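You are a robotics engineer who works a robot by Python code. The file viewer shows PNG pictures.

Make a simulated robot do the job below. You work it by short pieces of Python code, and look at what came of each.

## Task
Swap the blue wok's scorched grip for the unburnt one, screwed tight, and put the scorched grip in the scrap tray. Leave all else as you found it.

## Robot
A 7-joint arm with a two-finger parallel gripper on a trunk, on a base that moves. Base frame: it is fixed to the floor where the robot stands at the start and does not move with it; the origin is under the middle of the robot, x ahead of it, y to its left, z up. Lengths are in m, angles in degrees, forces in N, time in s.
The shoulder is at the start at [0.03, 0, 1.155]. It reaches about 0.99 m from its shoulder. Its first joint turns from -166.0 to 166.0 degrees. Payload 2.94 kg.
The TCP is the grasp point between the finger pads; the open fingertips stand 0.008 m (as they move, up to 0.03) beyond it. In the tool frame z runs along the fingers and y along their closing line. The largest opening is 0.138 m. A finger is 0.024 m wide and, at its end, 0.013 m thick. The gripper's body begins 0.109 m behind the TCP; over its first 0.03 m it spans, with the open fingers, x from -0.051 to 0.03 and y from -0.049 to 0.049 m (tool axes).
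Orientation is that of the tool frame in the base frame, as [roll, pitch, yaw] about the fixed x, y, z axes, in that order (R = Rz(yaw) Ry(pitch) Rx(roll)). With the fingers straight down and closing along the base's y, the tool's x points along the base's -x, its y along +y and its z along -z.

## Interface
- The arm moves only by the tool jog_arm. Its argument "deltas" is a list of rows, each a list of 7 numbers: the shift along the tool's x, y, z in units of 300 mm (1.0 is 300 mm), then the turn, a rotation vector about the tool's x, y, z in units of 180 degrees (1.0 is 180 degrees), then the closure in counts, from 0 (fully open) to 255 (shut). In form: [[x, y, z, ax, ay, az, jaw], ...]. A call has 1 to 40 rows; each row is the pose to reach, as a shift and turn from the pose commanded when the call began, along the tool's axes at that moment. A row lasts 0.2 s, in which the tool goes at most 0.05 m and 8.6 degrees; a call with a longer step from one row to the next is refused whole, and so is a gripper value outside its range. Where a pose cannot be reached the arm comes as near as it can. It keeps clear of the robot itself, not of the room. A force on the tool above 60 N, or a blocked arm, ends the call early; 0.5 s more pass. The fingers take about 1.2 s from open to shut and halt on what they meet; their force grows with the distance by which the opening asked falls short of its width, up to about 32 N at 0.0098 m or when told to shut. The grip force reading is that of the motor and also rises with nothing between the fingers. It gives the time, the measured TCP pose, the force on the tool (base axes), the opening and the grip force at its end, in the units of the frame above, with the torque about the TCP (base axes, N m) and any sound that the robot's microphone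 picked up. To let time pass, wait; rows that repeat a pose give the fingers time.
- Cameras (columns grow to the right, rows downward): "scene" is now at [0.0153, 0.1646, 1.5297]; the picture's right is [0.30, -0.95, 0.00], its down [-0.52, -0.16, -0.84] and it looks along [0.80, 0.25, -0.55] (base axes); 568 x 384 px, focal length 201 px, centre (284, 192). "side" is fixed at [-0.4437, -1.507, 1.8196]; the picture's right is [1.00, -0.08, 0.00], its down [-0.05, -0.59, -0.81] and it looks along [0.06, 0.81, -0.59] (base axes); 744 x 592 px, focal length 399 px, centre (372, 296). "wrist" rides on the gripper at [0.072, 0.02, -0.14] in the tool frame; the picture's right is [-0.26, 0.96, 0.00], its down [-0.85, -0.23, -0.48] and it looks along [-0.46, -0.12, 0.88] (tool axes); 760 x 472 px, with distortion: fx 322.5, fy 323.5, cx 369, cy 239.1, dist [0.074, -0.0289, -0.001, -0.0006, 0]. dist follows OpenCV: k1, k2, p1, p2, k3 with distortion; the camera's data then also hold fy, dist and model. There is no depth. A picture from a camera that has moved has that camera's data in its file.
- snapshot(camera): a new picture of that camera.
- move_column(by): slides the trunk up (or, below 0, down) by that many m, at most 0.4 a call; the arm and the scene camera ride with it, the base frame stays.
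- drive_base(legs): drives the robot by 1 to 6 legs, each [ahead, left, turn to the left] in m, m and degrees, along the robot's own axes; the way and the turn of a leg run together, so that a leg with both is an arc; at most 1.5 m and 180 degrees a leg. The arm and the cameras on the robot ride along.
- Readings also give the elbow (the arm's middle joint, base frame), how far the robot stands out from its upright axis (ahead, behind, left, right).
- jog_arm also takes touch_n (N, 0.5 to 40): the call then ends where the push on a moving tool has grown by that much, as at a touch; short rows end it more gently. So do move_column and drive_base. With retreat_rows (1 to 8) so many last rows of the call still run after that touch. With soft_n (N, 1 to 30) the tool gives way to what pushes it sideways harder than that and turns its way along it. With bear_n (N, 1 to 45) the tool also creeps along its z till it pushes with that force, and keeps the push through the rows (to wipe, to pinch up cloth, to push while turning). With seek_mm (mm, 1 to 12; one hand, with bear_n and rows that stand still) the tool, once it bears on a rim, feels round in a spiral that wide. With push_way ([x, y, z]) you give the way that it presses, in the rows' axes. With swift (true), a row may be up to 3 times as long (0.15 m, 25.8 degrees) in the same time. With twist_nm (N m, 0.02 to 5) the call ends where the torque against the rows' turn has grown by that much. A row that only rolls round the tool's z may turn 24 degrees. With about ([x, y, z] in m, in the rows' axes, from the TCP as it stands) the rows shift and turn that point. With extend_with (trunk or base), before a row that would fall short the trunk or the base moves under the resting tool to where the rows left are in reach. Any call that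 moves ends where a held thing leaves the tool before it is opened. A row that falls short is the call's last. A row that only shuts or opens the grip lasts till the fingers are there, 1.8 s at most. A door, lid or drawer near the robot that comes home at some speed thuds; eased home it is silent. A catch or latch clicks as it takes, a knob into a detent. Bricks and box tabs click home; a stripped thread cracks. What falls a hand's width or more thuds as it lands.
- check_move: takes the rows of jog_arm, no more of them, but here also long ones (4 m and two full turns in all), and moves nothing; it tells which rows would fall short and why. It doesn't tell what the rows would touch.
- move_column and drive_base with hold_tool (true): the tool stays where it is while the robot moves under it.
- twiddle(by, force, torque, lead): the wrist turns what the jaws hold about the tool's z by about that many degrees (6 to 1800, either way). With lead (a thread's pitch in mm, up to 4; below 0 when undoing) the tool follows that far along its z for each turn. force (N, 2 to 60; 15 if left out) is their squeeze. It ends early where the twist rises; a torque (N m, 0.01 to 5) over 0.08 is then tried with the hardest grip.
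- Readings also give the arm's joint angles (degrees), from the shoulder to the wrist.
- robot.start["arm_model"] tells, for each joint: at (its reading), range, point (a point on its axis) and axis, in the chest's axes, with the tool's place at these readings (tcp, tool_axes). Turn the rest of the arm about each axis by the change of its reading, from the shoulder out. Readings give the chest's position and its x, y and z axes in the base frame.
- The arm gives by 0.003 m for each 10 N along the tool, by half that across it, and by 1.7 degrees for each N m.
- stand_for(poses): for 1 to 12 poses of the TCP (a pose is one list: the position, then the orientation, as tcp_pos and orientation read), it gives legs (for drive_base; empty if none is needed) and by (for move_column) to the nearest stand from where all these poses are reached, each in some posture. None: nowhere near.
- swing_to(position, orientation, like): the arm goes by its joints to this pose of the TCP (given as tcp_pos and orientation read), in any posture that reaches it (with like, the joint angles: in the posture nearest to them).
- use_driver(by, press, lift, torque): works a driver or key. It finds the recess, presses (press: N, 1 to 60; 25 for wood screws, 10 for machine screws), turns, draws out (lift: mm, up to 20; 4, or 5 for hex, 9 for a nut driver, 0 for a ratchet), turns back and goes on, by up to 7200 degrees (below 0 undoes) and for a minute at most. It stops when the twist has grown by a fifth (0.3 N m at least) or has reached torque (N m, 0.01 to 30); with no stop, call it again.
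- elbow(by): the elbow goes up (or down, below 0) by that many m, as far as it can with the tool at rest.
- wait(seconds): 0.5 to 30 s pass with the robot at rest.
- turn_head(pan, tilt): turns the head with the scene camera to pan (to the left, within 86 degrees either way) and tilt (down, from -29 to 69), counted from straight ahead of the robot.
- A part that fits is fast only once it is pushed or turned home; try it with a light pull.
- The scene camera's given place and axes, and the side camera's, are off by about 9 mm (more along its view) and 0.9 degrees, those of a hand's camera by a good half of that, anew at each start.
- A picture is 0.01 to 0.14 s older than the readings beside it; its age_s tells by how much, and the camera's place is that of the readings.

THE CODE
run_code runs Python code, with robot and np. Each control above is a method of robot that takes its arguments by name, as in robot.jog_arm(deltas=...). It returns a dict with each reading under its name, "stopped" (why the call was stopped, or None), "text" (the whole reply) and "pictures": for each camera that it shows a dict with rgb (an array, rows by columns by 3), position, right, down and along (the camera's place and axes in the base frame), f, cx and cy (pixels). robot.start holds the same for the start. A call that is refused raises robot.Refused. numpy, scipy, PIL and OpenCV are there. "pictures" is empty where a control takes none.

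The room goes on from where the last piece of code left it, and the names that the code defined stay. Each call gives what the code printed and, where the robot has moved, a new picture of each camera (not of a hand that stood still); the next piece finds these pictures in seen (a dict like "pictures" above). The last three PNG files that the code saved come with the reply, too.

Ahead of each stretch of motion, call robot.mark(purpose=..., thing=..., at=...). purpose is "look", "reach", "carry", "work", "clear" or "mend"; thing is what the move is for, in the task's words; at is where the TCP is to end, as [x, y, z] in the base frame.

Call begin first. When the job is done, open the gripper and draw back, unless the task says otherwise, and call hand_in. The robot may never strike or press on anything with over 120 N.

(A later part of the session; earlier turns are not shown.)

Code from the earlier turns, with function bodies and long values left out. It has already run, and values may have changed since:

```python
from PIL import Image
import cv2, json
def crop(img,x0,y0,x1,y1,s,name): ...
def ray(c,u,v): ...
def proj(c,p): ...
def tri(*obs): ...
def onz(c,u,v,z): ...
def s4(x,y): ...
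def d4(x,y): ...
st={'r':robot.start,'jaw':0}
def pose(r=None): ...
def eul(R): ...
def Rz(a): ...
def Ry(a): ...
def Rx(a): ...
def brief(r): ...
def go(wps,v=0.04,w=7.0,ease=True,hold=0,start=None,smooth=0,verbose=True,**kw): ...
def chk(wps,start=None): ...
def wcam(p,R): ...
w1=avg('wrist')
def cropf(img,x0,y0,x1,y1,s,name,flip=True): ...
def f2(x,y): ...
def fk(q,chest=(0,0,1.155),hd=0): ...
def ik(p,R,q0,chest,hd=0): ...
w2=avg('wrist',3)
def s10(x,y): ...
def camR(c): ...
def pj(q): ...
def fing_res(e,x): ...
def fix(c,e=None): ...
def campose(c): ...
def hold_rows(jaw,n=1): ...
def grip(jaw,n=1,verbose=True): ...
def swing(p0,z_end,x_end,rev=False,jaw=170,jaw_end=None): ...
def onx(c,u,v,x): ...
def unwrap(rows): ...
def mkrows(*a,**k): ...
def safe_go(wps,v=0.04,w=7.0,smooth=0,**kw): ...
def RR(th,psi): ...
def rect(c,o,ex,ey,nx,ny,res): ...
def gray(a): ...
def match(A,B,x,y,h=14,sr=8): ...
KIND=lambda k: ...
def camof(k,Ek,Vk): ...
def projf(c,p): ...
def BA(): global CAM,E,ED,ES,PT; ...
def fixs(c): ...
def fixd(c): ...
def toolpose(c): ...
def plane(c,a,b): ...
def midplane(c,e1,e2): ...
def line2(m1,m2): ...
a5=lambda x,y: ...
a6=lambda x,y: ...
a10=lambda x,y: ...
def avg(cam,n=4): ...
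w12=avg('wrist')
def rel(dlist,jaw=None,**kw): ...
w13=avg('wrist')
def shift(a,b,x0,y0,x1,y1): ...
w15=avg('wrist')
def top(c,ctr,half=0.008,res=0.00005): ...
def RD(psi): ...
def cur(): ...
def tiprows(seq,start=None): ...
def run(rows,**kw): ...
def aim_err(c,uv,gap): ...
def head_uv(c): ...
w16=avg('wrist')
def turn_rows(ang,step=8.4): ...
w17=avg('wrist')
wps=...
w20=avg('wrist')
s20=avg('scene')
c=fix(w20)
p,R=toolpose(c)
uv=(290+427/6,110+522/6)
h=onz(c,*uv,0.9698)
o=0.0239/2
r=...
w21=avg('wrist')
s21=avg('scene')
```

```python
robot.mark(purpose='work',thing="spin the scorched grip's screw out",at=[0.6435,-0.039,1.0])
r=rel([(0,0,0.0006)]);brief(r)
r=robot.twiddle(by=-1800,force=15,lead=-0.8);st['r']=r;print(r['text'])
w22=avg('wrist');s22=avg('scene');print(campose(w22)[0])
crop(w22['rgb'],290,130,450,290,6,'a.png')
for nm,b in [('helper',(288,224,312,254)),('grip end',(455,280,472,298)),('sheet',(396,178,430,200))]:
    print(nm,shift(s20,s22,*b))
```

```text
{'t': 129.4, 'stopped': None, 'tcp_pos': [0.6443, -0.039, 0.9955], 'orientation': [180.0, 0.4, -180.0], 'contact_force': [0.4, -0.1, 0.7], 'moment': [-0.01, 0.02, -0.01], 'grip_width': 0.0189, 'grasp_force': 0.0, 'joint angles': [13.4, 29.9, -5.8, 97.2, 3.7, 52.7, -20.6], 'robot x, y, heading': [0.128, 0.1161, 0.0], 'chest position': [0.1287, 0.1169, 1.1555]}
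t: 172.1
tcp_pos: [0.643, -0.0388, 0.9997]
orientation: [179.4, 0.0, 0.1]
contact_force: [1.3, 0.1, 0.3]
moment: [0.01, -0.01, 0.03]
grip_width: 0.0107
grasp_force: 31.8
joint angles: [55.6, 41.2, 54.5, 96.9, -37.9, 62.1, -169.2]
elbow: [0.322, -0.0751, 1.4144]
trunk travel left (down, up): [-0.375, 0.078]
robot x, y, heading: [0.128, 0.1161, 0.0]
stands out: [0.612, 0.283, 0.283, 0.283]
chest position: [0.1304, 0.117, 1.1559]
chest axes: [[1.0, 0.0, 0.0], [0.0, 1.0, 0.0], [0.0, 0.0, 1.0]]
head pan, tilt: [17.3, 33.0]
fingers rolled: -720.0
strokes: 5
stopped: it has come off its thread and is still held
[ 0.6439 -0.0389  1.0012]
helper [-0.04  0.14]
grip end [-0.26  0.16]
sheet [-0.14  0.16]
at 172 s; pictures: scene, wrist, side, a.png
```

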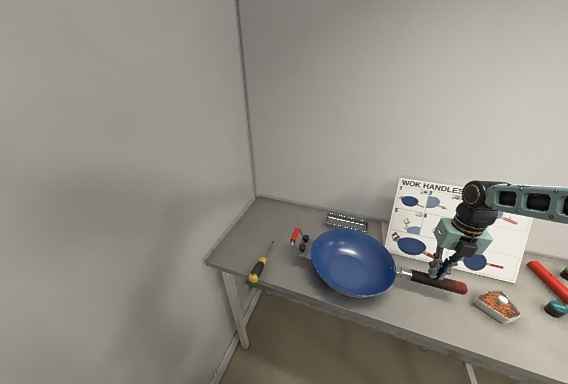

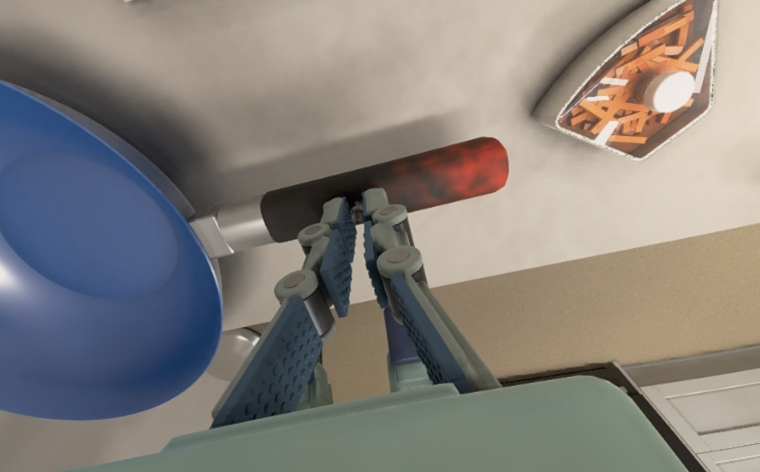

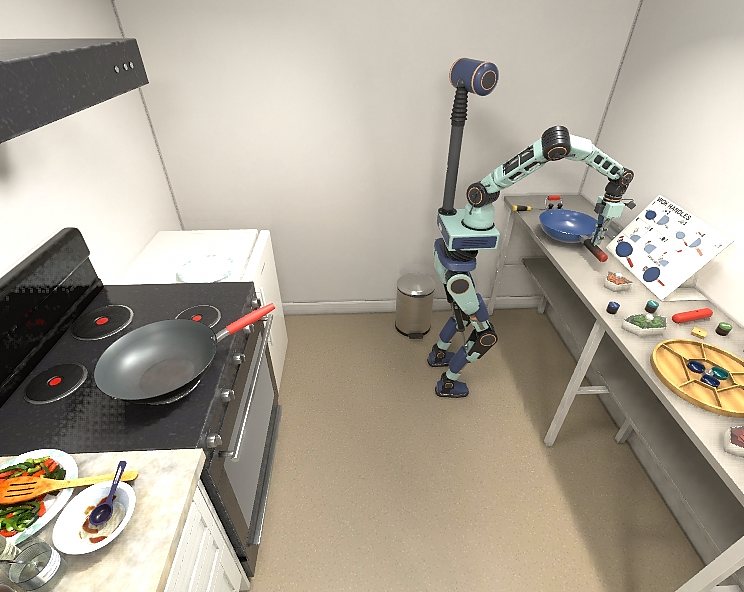

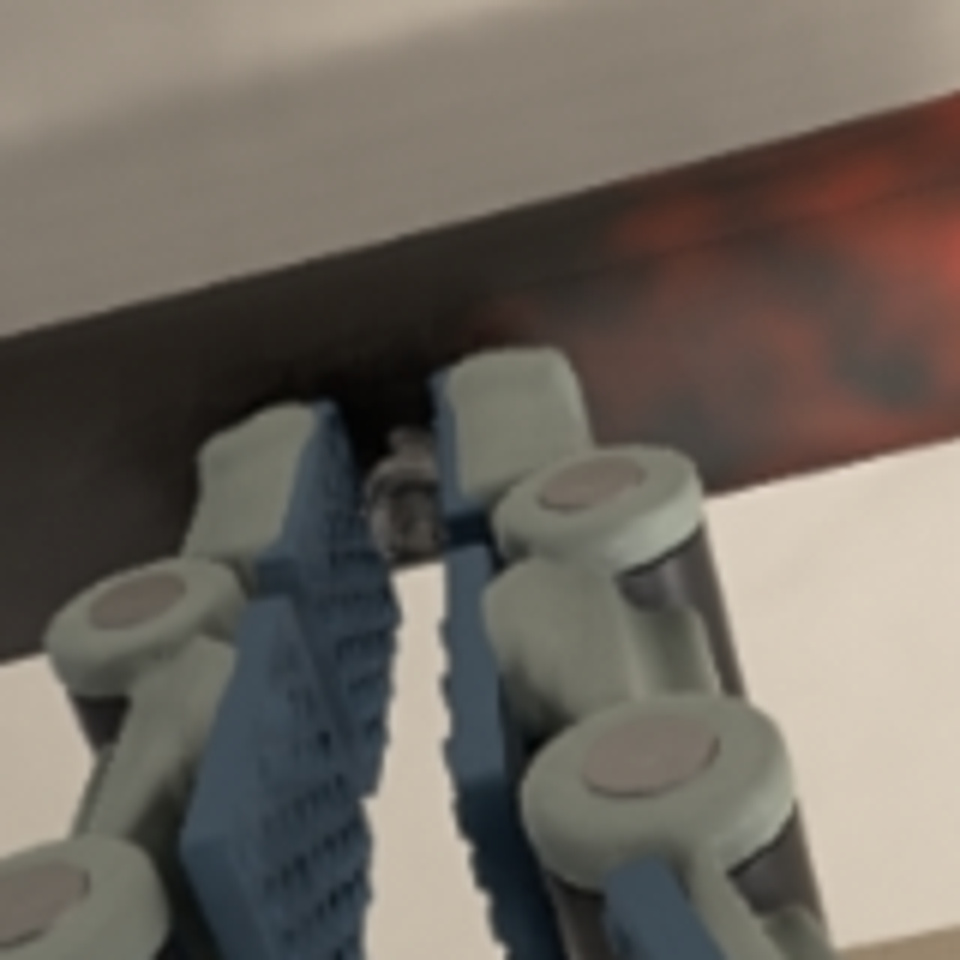

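```python
st['jaw']=255
robot.mark(purpose='carry',thing='the screw, to the yellow holder block',at=[0.779,-0.540,0.925])
r=rel([(0,0,z) for z in (0.002,0.005,0.009,0.013,0.018,0.023,0.028)],jaw=255,touch_n=5);brief(r)
w23=avg('wrist');s23=avg('scene');print(campose(w23)[0])
crop(w23['rgb'],320,150,400,250,9,'a.png')
crop(s23['rgb'],415,245,465,295,18,'b.png')
```

```text
{'t': 173.9, 'stopped': None, 'tcp_pos': [0.645, -0.0393, 1.0292], 'orientation': [179.4, 0.0, 0.1], 'contact_force': [-0.2, -0.2, 0.2], 'moment': [-0.01, 0.04, -0.04], 'grip_width': 0.0107, 'grasp_force': 31.7, 'joint angles': [58.2, 40.9, 59.4, 95.1, -38.5, 66.6, -168.9], 'robot x, y, heading': [0.128, 0.1161, 0.0], 'chest position': [0.1304, 0.1171, 1.156]}
[ 0.6437 -0.0379  1.0296]
at 174 s; pictures: scene, wrist, side, a.png, b.png
```

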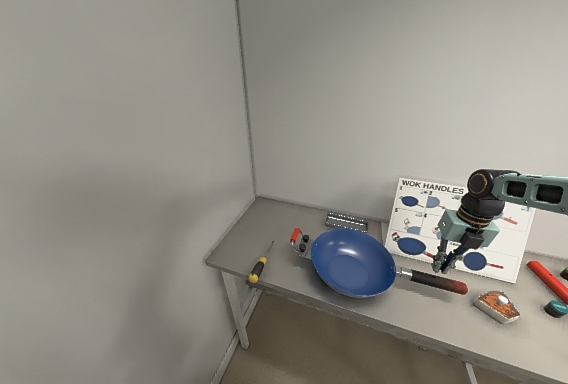

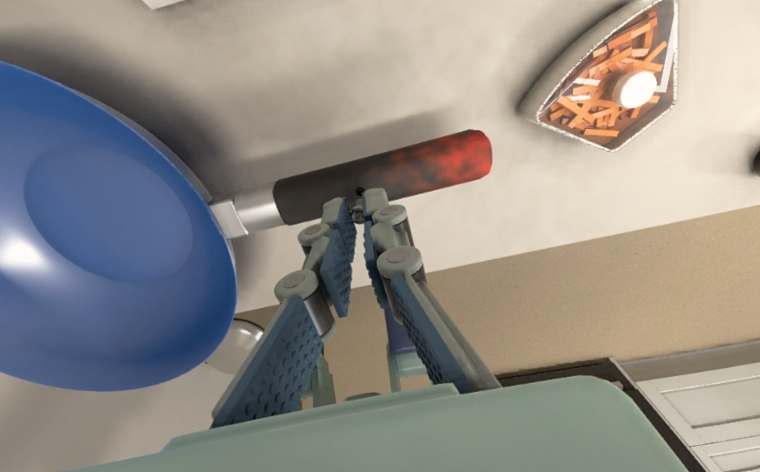

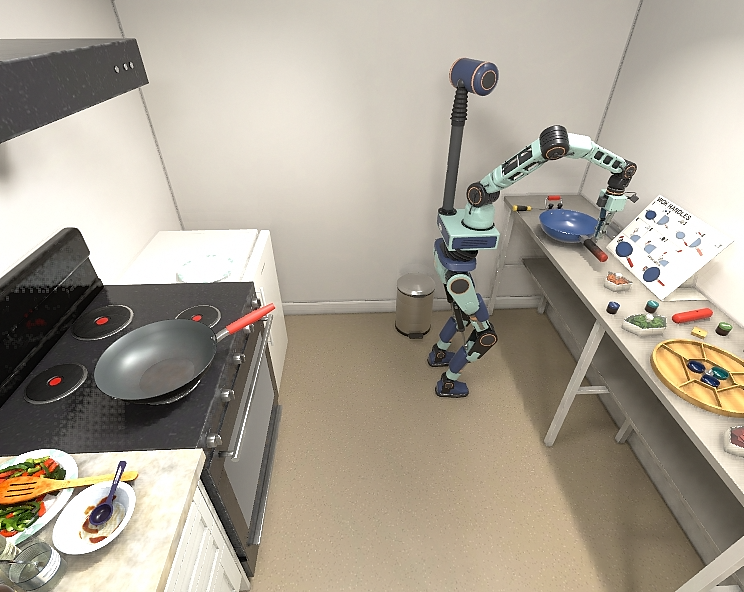

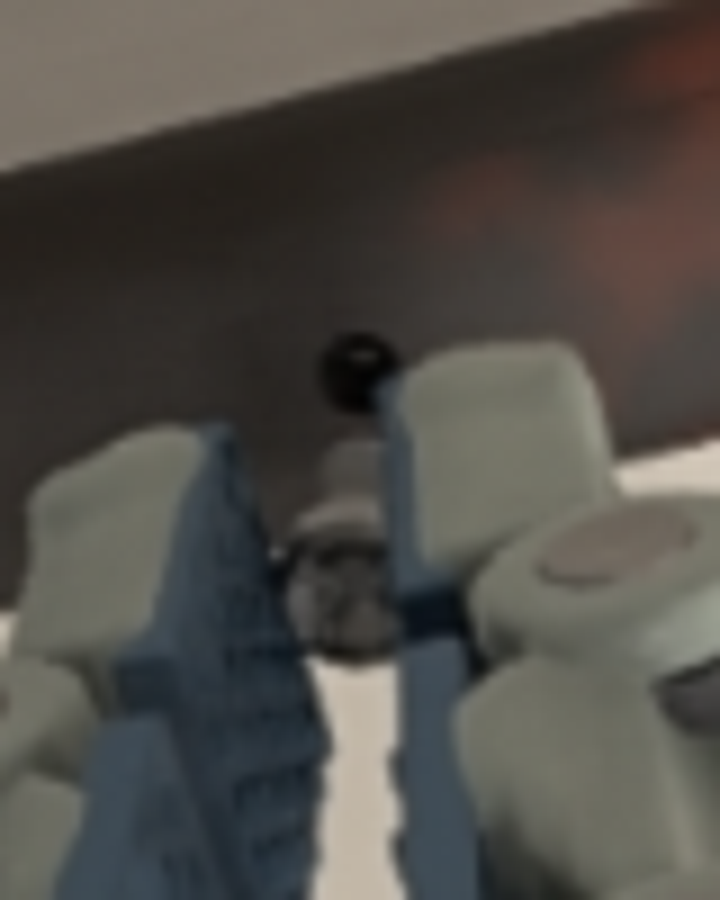

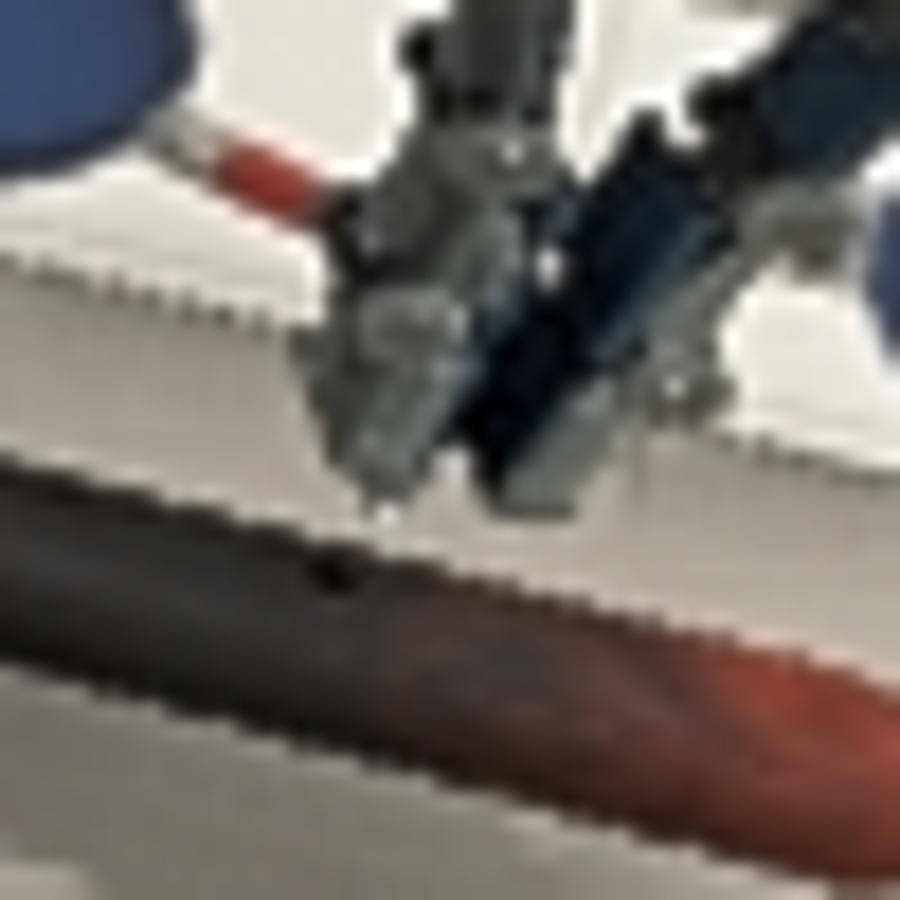

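```python
r=robot.drive_base(legs=[[0.057,-0.286,0]]);st['r']=r;st['jaw']=255;print(r['text'])
w24=avg('wrist');s24=avg('scene')
YEL=PT['yel'].copy()
wps=[((0.745,-0.45,1.02),RR(0,90),255),((YEL[0],YEL[1],0.985),RR(0,0),255)]
print(robot.check_move(deltas=mkrows(wps,0.04,8,smooth=2))['text'])
for psi in (-30,0,30,60,90):
    print(psi,ik(np.array([YEL[0],YEL[1],0.925]),RR(0,psi),[35,60,0,40,0,70,-35-psi],r['chest position']))
```

```text
t: 177.1
tcp_pos: [0.7024, -0.3268, 1.0312]
orientation: [179.4, 0.0, 0.2]
contact_force: [-0.4, 0.7, -0.4]
moment: [-0.03, 0.02, -0.01]
grip_width: 0.0107
grasp_force: 32.1
joint angles: [58.2, 41.0, 59.4, 95.0, -38.5, 66.7, -168.9]
elbow: [0.3731, -0.3699, 1.4153]
trunk travel left (down, up): [-0.376, 0.078]
robot x, y, heading: [0.1862, -0.1706, 0.0]
stands out: [0.613, 0.283, 0.283, 0.283]
chest position: [0.1868, -0.1728, 1.1551]
chest axes: [[1.0, 0.0016, 0.0], [-0.0016, 1.0, -0.0004], [0.0, 0.0004, 1.0]]
head pan, tilt: [17.3, 33.0]
every row is in reach
-30 (array([33.2, 62. ,  0. , 49.6,  0. , 68.4, -3.2]), np.float64(0.0))
0 (array([ 33.2,  62. ,   0. ,  49.6,   0. ,  68.4, -33.2]), np.float64(0.0))
30 (array([ 33.2,  62. ,   0. ,  49.6,   0. ,  68.4, -63.2]), np.float64(0.0))
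60 (array([ 33.2,  62. ,   0. ,  49.6,   0. ,  68.4, -93.2]), np.float64(0.0))
90 (array([  33.2,   62. ,    0. ,   49.6,    0. ,   68.4, -123.2]), np.float64(0.0))
at 177 s; pictures: scene, wrist, side
```

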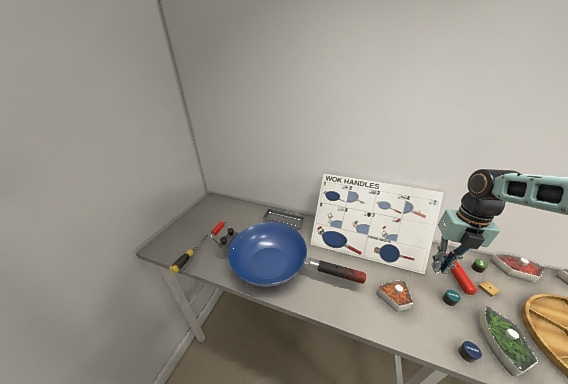

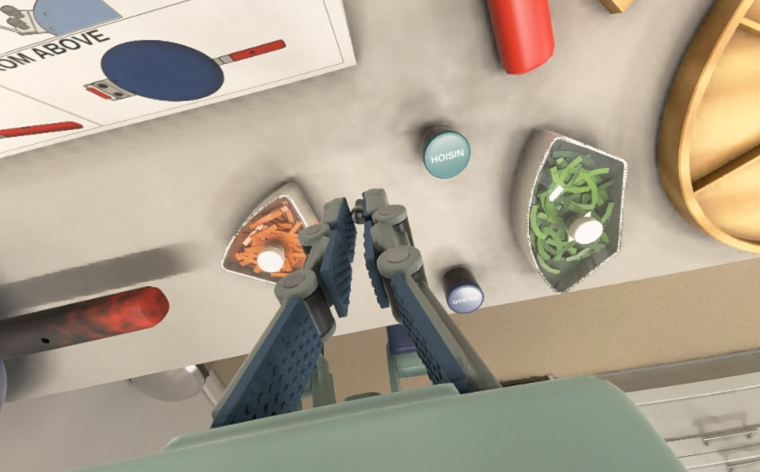

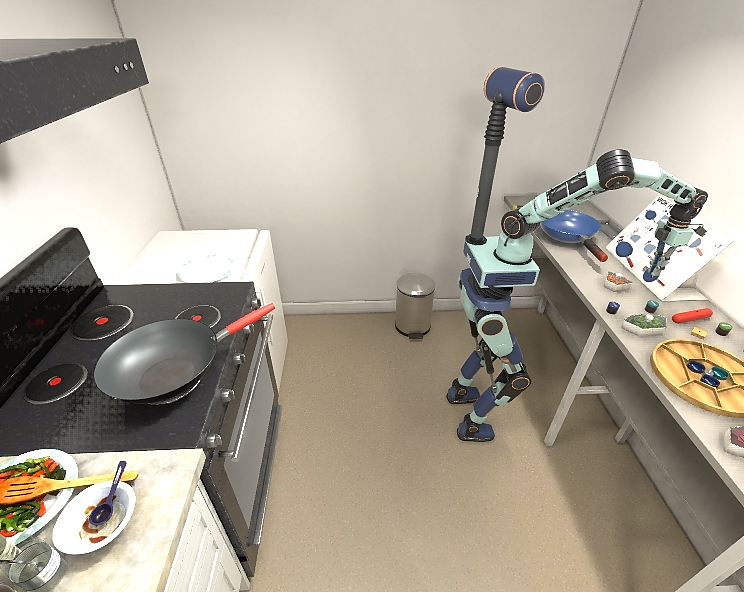

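```python
c=fix(w23);p,R=toolpose(c);h=onz(c,360,191.4,0.9642);print('old hole',h,R.inv().apply(h-p))
r=go([((0.75,-0.47,1.025),RR(0,115),255),((YEL[0],YEL[1],0.995),RR(0,80),255)],0.035,8,smooth=1.5,start=cur())
w25=avg('wrist');print(projf(fix(w25),YEL))
crop(w25['rgb'],300,120,430,240,8,'a.png')
```

```text
old hole [ 0.6426 -0.0374  0.9642] [-0.001  -0.0011  0.0654]
t: 180.6
tcp_pos: [0.7805, -0.5401, 0.9938]
orientation: [179.8, 0.2, -99.9]
contact_force: [0.3, 0.5, -0.5]
moment: [-0.01, 0.01, -0.02]
grip_width: 0.0107
grasp_force: 32.1
joint angles: [44.5, 61.5, 31.1, 44.6, -27.5, 79.3, -102.9]
elbow: [0.4611, -0.3916, 1.2993]
joints allow a turn about the tool's z of: [290.0, -70.0]
trunk travel left (down, up): [-0.376, 0.078]
robot x, y, heading: [0.1863, -0.1709, 0.0]
stands out: [0.646, 0.283, 0.283, 0.461]
chest position: [0.1861, -0.1729, 1.1559]
chest axes: [[1.0, 0.0016, -0.0001], [-0.0016, 1.0, 0.0], [0.0001, 0.0, 1.0]]
head pan, tilt: [17.3, 33.0]
[[363.2549 174.1942]]
at 181 s; pictures: scene, wrist, side, a.png
```

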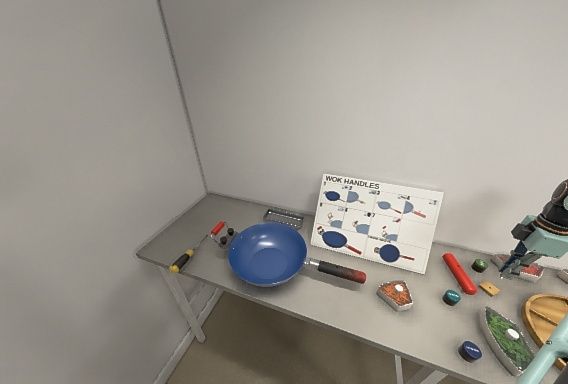

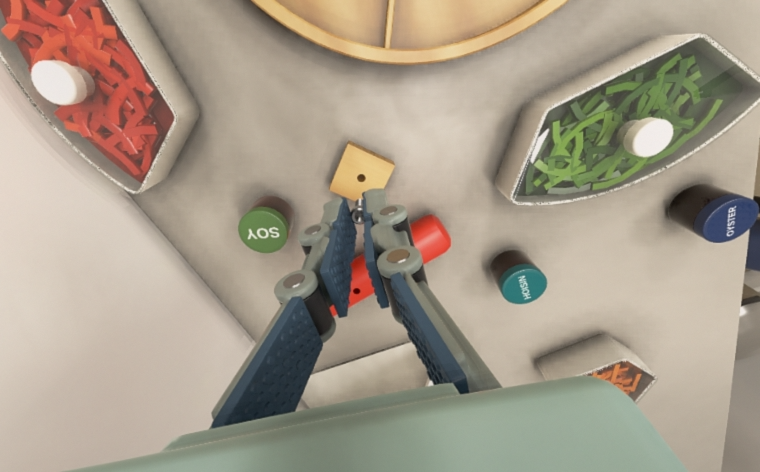

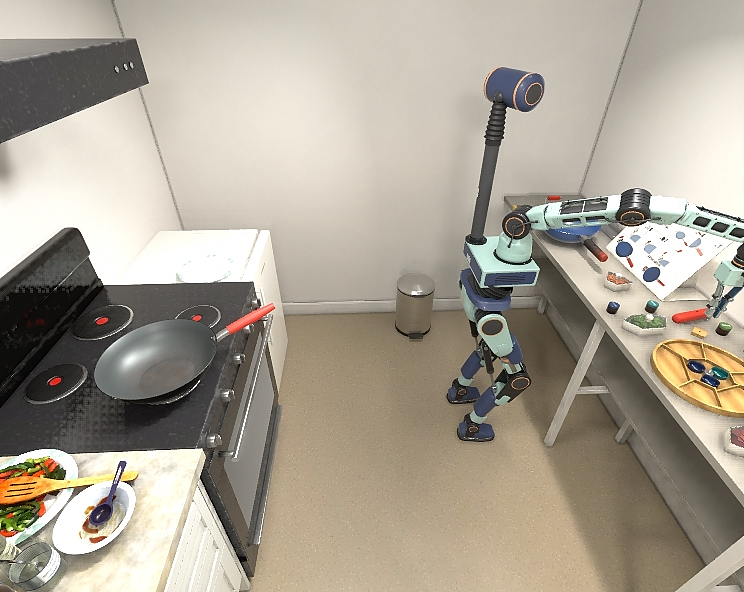

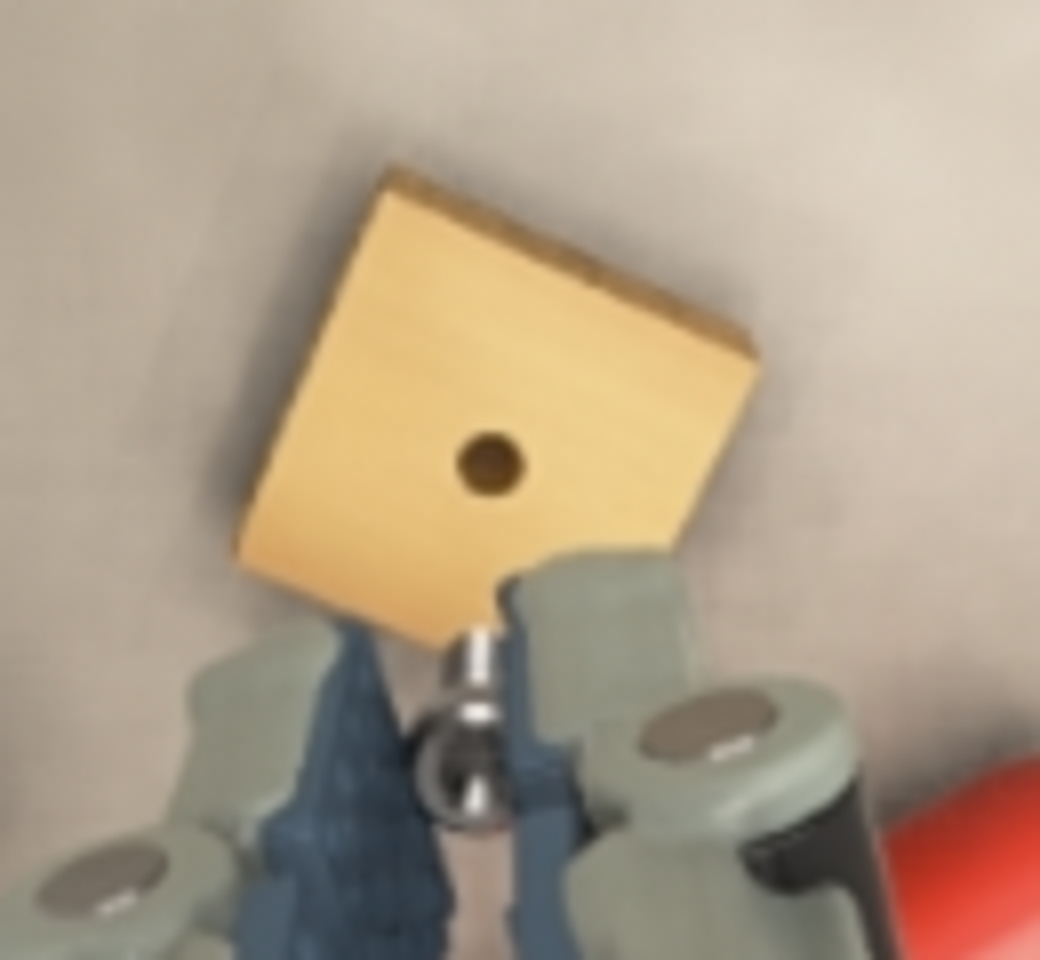

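```python
def blob(c,u,v,rad=5,dark=True):
    g=gray(c['rgb']);x0,y0=int(u-rad),int(v-rad);a=g[y0:y0+2*rad+1,x0:x0+2*rad+1]
    bg=np.median(np.r_[a[0],a[-1],a[:,0],a[:,-1]]);wv=np.clip((bg-a) if dark else (a-bg),0,None);wv=np.clip(wv-0.3*wv.max(),0,0.4*wv.max())
    Y,X=np.mgrid[:a.shape[0],:a.shape[1]];return (x0+0.5+(X*wv).sum()/wv.sum(),y0+0.5+(Y*wv).sum()/wv.sum())
ob=[]
for c_ in (w25,w12,w13,w1):
    c=fix(c_);q=projf(c,YEL)[0] if c_ is not w25 else (361.4,178.1)
    uv=blob(c_,*q,rad=7 if c_ is w25 else 4);print(q,uv);ob.append((c,*uv))
print(tri(*ob),tri(ob[0],(fixs(s24),489.3,287.6)))
c=fix(w25);p,R=toolpose(c)
def tool_ray(c,u,v):
    p,R=toolpose(c);o,d=ray(c,u,v);return R.inv().apply(o-p),R.inv().apply(d)
for nm,uv,zs in (('tip',(359.7,202.2),(0.040,0.043,0.046)),('head top',(359.2,216.5),(0.022,0.024,0.026))):
    o,d=tool_ray(c,*uv);print(nm,[o+d*(z-o[2])/d[2] for z in zs])
print(p,[onz(c,*ob[0][1:],z) for z in (0.891,0.893,0.895)])
print([onz(c,300+x/8,120+y/8,0.893) for x,y in [(388,190),(762,368),(236,562)]])
```

```text
(361.4, 178.1) (np.float64(361.3337865840498), np.float64(178.10254912878696))
[ 77.1152 312.9462] (np.float64(78.1199578549929), np.float64(312.56292248823416))
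[ 70.5998 314.7177] (np.float64(71.91037553708753), np.float64(315.0978531811873))
[ 79.065  252.6644] (np.float64(79.16919824946278), np.float64(253.9362868377428))
(array([ 0.7803, -0.5389,  0.8936]), [0.0016, 0.0015, 0.0006, 0.0015]) (array([ 0.7815, -0.5382,  0.8906]), [0.0009, 0.0009])
tip [array([ 0.0012, -0.0002,  0.04  ]), array([ 0.    , -0.0006,  0.043 ]), array([-0.0011, -0.001 ,  0.046 ])]
head top [array([-0.0002, -0.0005,  0.022 ]), array([-0.0011, -0.0008,  0.024 ]), array([-0.0019, -0.0011,  0.026 ])]
[ 0.7804 -0.5411  0.994 ] [array([ 0.7823, -0.5377,  0.891 ]), array([ 0.7819, -0.5383,  0.893 ]), array([ 0.7816, -0.5388,  0.895 ])]
[array([ 0.7791, -0.5658,  0.893 ]), array([ 0.7541, -0.5355,  0.893 ]), array([ 0.8093, -0.5403,  0.893 ])]
at 181 s; pictures: none, as the robot has not moved
```

```python
STIP=np.array([-0.0007,-0.0009,0.044]);ZB=0.8927
YEL=onz(fix(w25),*ob[0][1:],ZB)
p,R=toolpose(fix(w25));Rb=RR(0,80)
tgt=YEL+[0,0,0.021]-Rb.apply(STIP)
r=go([(tgt,Rb,255)],0.015,8,start=(p,R),verbose=False);brief(r)
w26=avg('wrist');print(projf(fix(w26),YEL),campose(w26)[0],tgt)
crop(w26['rgb'],325,160,395,230,14,'a.png')
```

```text
{'t': 182.0, 'stopped': None, 'tcp_pos': [0.7787, -0.5402, 0.9568], 'orientation': [179.9, 0.0, -99.8], 'contact_force': [0.7, 0.3, 0.1], 'moment': [0.03, 0.01, 0.01], 'grip_width': 0.0107, 'grasp_force': 31.9, 'joint angles': [44.9, 63.0, 30.4, 47.7, -27.9, 74.8, -102.2], 'robot x, y, heading': [0.1863, -0.1709, 0.0], 'chest position': [0.186, -0.1729, 1.1559]}
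[[359.5806 193.1047]] [ 0.7801 -0.54    0.9578] [ 0.781  -0.5387  0.9577]
at 182 s; pictures: scene, wrist, side, a.png
```

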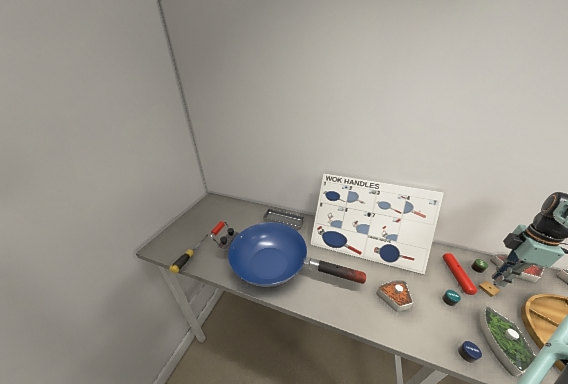

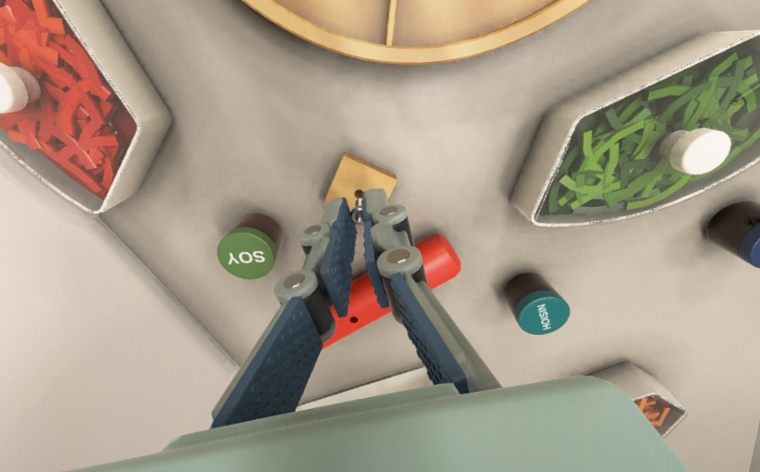

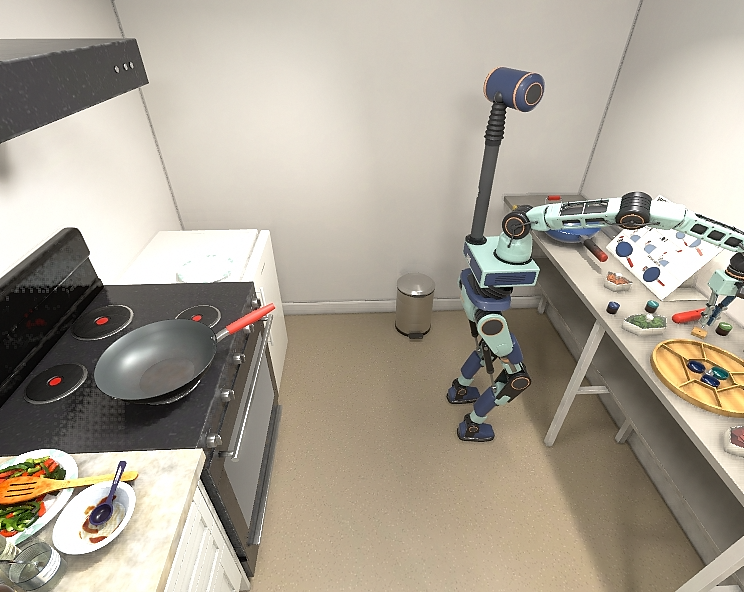

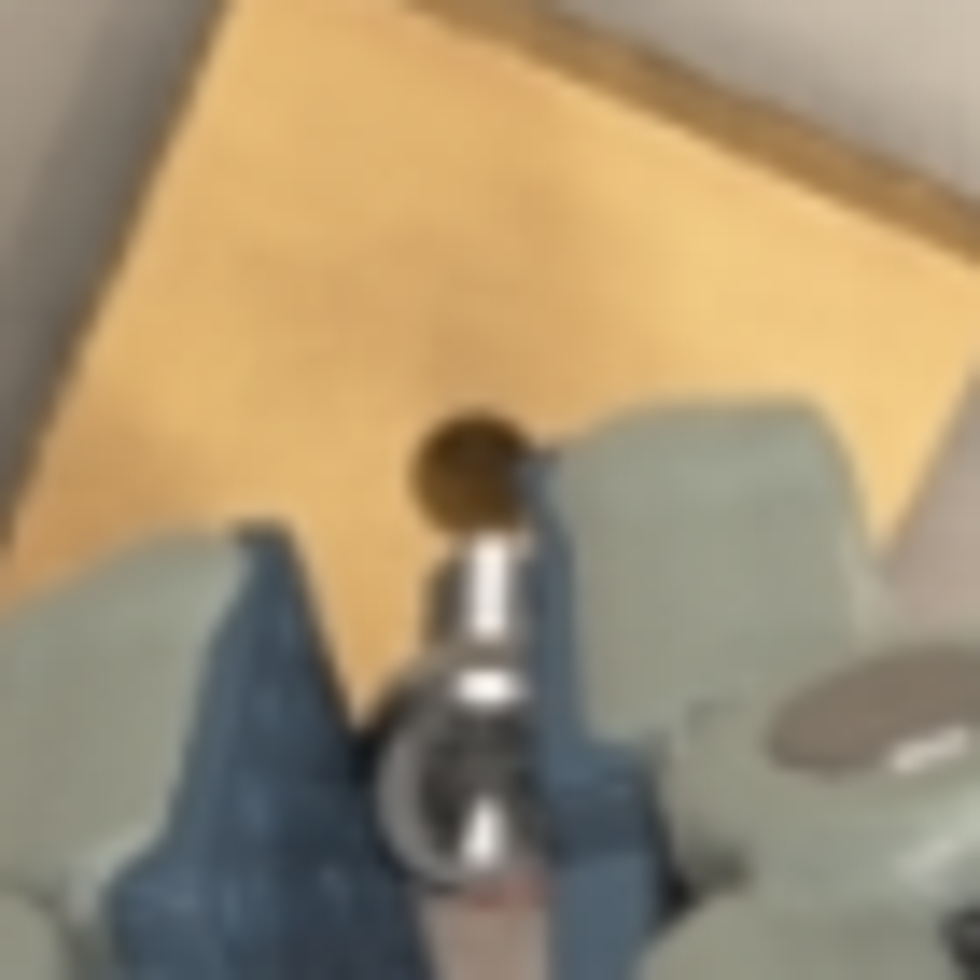

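```python
c=fix(w26);p,R=toolpose(c);STIP=np.array([-0.0005,-0.0006,0.044])
h=onz(c,359.1,193.9,ZB);t=p+R.apply(STIP);d=h-t;print(h,t,d)
zs=[0.005,0.011,0.016,0.019,0.021,0.023,0.025,0.027,0.029,0.031,0.033,0.0345]
r=rel([(d[0],d[1],-z) for z in zs],touch_n=2.5);print(r['text'])
w27=avg('wrist');print(campose(w27)[0])
crop(w27['rgb'],300,150,430,270,8,'a.png')
```

```text
[ 0.7825 -0.5378  0.8927] [ 0.7807 -0.5395  0.9138] [ 0.0019  0.0017 -0.0211]
t: 183.8
tcp_pos: [0.7829, -0.5376, 0.9384]
orientation: [179.9, 0.0, -99.8]
contact_force: [0.1, 0.1, 0.1]
moment: [0.0, -0.01, 0.01]
grip_width: 0.0107
grasp_force: 32.1
joint angles: [44.6, 64.3, 29.9, 48.3, -28.1, 72.9, -101.7]
elbow: [0.4692, -0.4001, 1.287]
joints allow a turn about the tool's z of: [300.0, -80.0]
trunk travel left (down, up): [-0.376, 0.078]
robot x, y, heading: [0.1863, -0.1709, 0.0]
stands out: [0.647, 0.283, 0.283, 0.459]
chest position: [0.186, -0.1728, 1.1558]
chest axes: [[1.0, 0.0016, 0.0], [-0.0016, 1.0, 0.0], [0.0, 0.0, 1.0]]
head pan, tilt: [17.3, 33.0]
stopped in row 6: the force on the tool changed by as much as was asked; the commanded pose now lies on the row's line, as far along as the tool got
[ 0.7815 -0.5388  0.9381]
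at 184 s; pictures: scene, wrist, side, a.png
```

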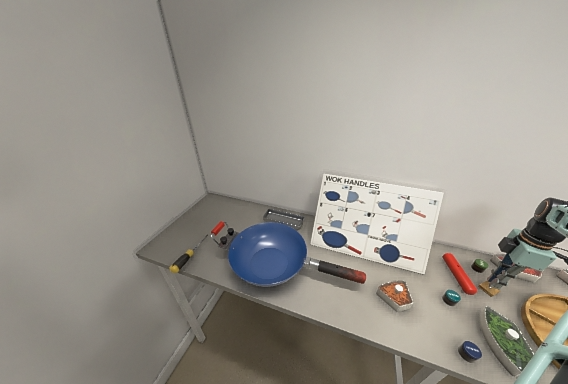

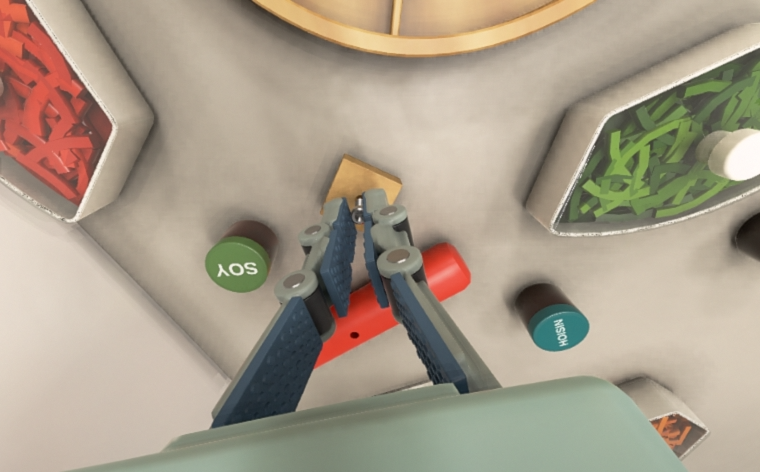

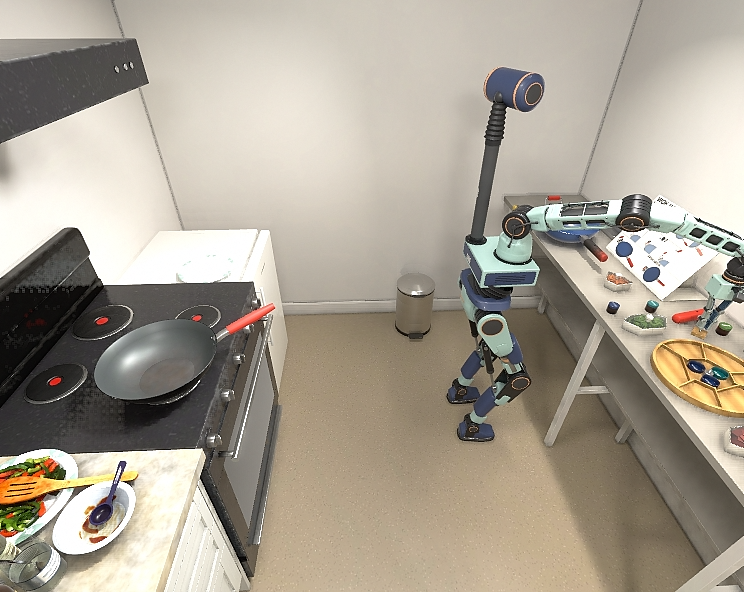

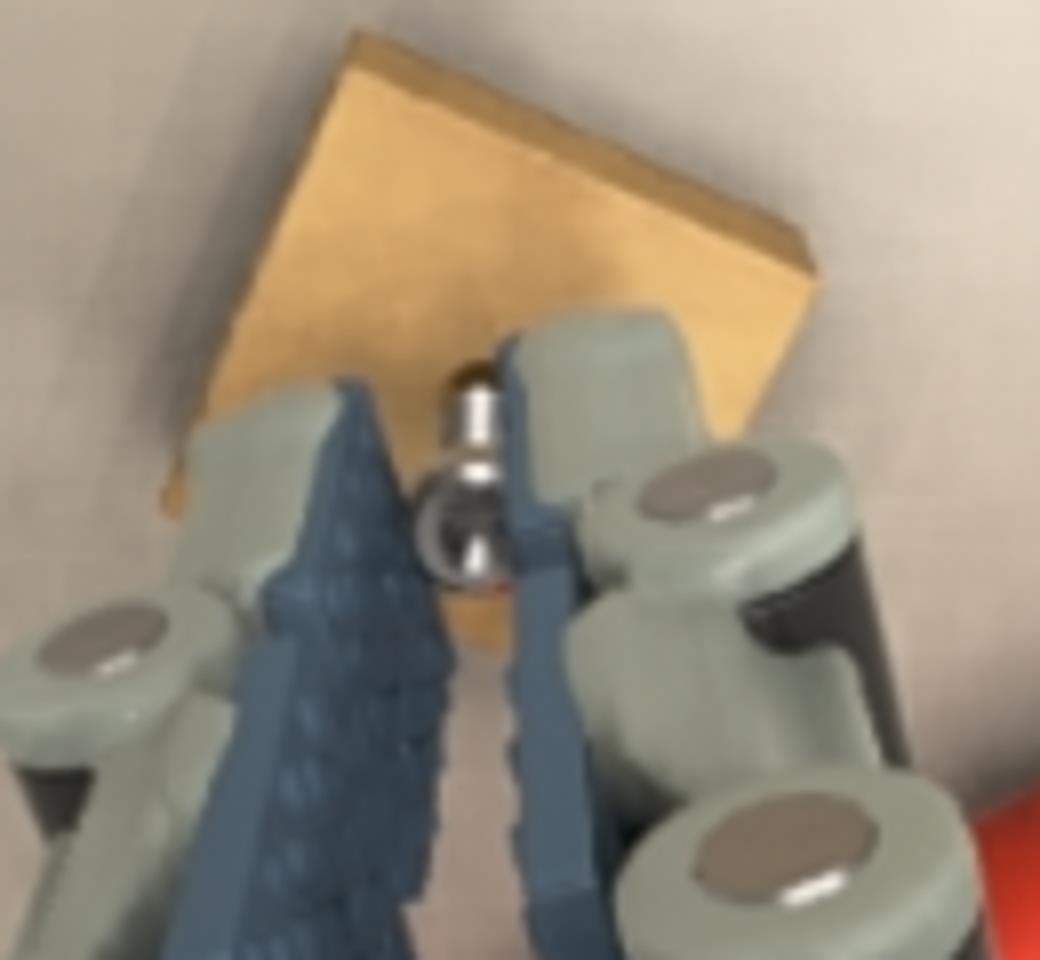

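```python
p,R=toolpose(fix(w27));d=R.apply(np.array([0.966,0.26,0])*0.0014);print(d)
zs=[-0.0003,-0.0003,0.001,0.003,0.005,0.007,0.009,0.011,0.013,0.0145]
r=rel([(d[0],d[1],-z) for z in zs],touch_n=3);print(r['text'])
w28=avg('wrist');print(campose(w28)[0])
crop(w28['rgb'],300,150,430,270,8,'a.png')
```

```text
[-0.0006 -0.0013  0.    ]
t: 186.2
tcp_pos: [0.7818, -0.5401, 0.929]
orientation: [179.9, 0.0, -99.8]
contact_force: [0.9, 0.5, 1.1]
moment: [0.01, 0.0, 0.0]
grip_width: 0.0107
grasp_force: 32.4
joint angles: [44.7, 65.0, 29.7, 48.5, -28.1, 72.1, -101.8]
elbow: [0.47, -0.3973, 1.2808]
joints allow a turn about the tool's z of: [300.0, -80.0]
trunk travel left (down, up): [-0.376, 0.078]
robot x, y, heading: [0.1863, -0.1709, 0.0]
stands out: [0.647, 0.283, 0.283, 0.46]
chest position: [0.186, -0.1728, 1.1558]
chest axes: [[1.0, 0.0016, 0.0], [-0.0016, 1.0, 0.0], [0.0, 0.0, 1.0]]
head pan, tilt: [17.3, 33.0]
stopped in row 10: the force on the tool changed by as much as was asked; the commanded pose now lies on the row's line, as far along as the tool got
[ 0.7804 -0.5393  0.9295]
at 186 s; pictures: scene, wrist, side, a.png
```

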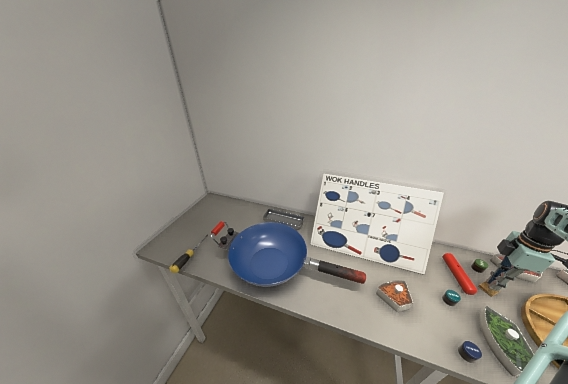

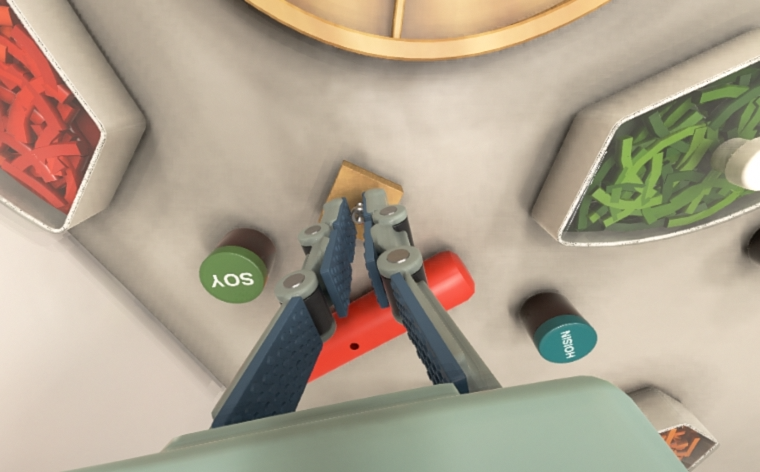

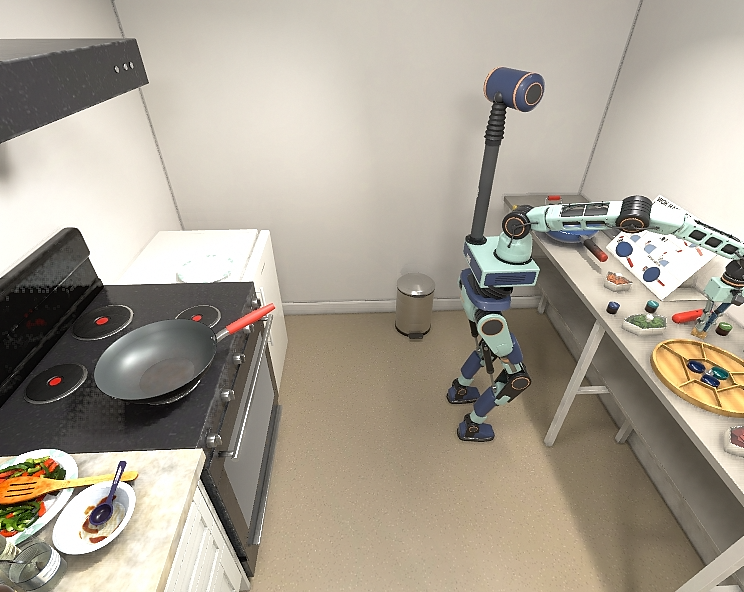

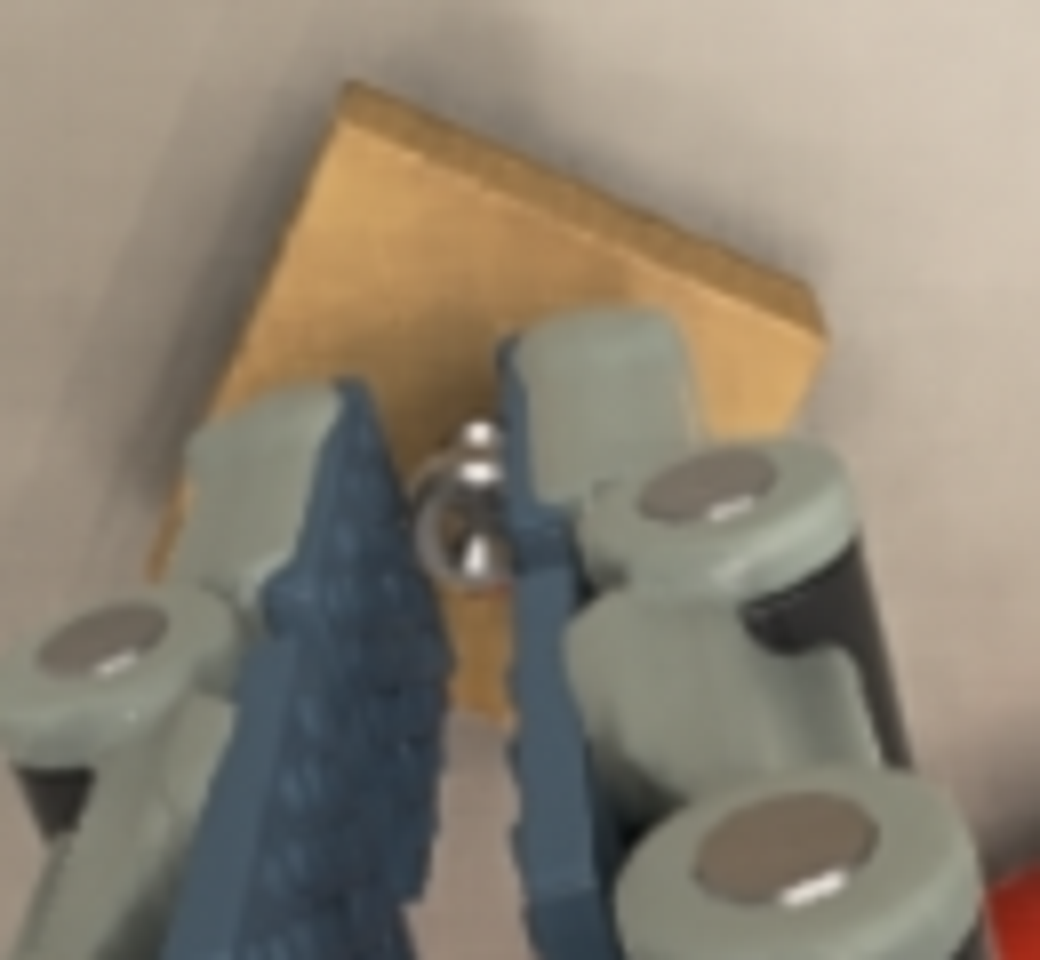

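```python
robot.mark(purpose='clear',thing='the screw',at=[0.7805,-0.5395,0.97])
SCREW_PARK=toolpose(fix(w28))
r=grip(212);w29=avg('wrist')
def ortho(c,z,x0,x1,y0,y1,res=0.0005):
    a=rect(c,np.array([x1,y1,z]),np.array([0,-1.,0]),np.array([-1.,0,0]),int(round((y1-y0)/res)),int(round((x1-x0)/res)),res).copy()
    for x in np.arange(np.ceil(x0/0.02)*0.02,x1,0.02):
        j=int(round((x1-x)/res));a[j:j+1,::6]=(0,255,0);cv2.putText(a,f'{x:.2f}',(0,j-2),0,0.35,(255,255,0),1)
    for y in np.arange(np.ceil(y0/0.02)*0.02,y1,0.02):
        i=int(round((y1-y)/res));a[::6,i:i+1]=(0,255,0);cv2.putText(a,f'{y:.2f}',(i-14,10),0,0.33,(255,255,0),1)
    return a
Image.fromarray(np.vstack([np.hstack([ortho(fix(c_),0.90,0.82,0.98,0.06,0.36) for c_ in cs]) for cs in ((w2,w12),(w15,w13))])).save('a.png')
Image.fromarray(np.hstack([ortho(fix(c_),0.896,0.70,0.92,-0.56,-0.38,0.0004) for c_ in (w12,w13,w25)])).save('b.png')
crop(w29['rgb'],300,150,430,270,8,'c.png')
```

```text
{'t': 186.8, 'stopped': None, 'tcp_pos': [0.7818, -0.5401, 0.9289], 'orientation': [179.9, 0.0, -99.8], 'contact_force': [1.2, -0.8, 1.1], 'moment': [0.0, -0.01, 0.02], 'grip_width': 0.0234, 'grasp_force': 0.3, 'joint angles': [44.7, 65.0, 29.7, 48.6, -28.1, 72.0, -101.8], 'robot x, y, heading': [0.1863, -0.1709, 0.0], 'chest position': [0.186, -0.1729, 1.1558]}
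at 187 s; pictures: scene, wrist, side, a.png, b.png, c.png
```

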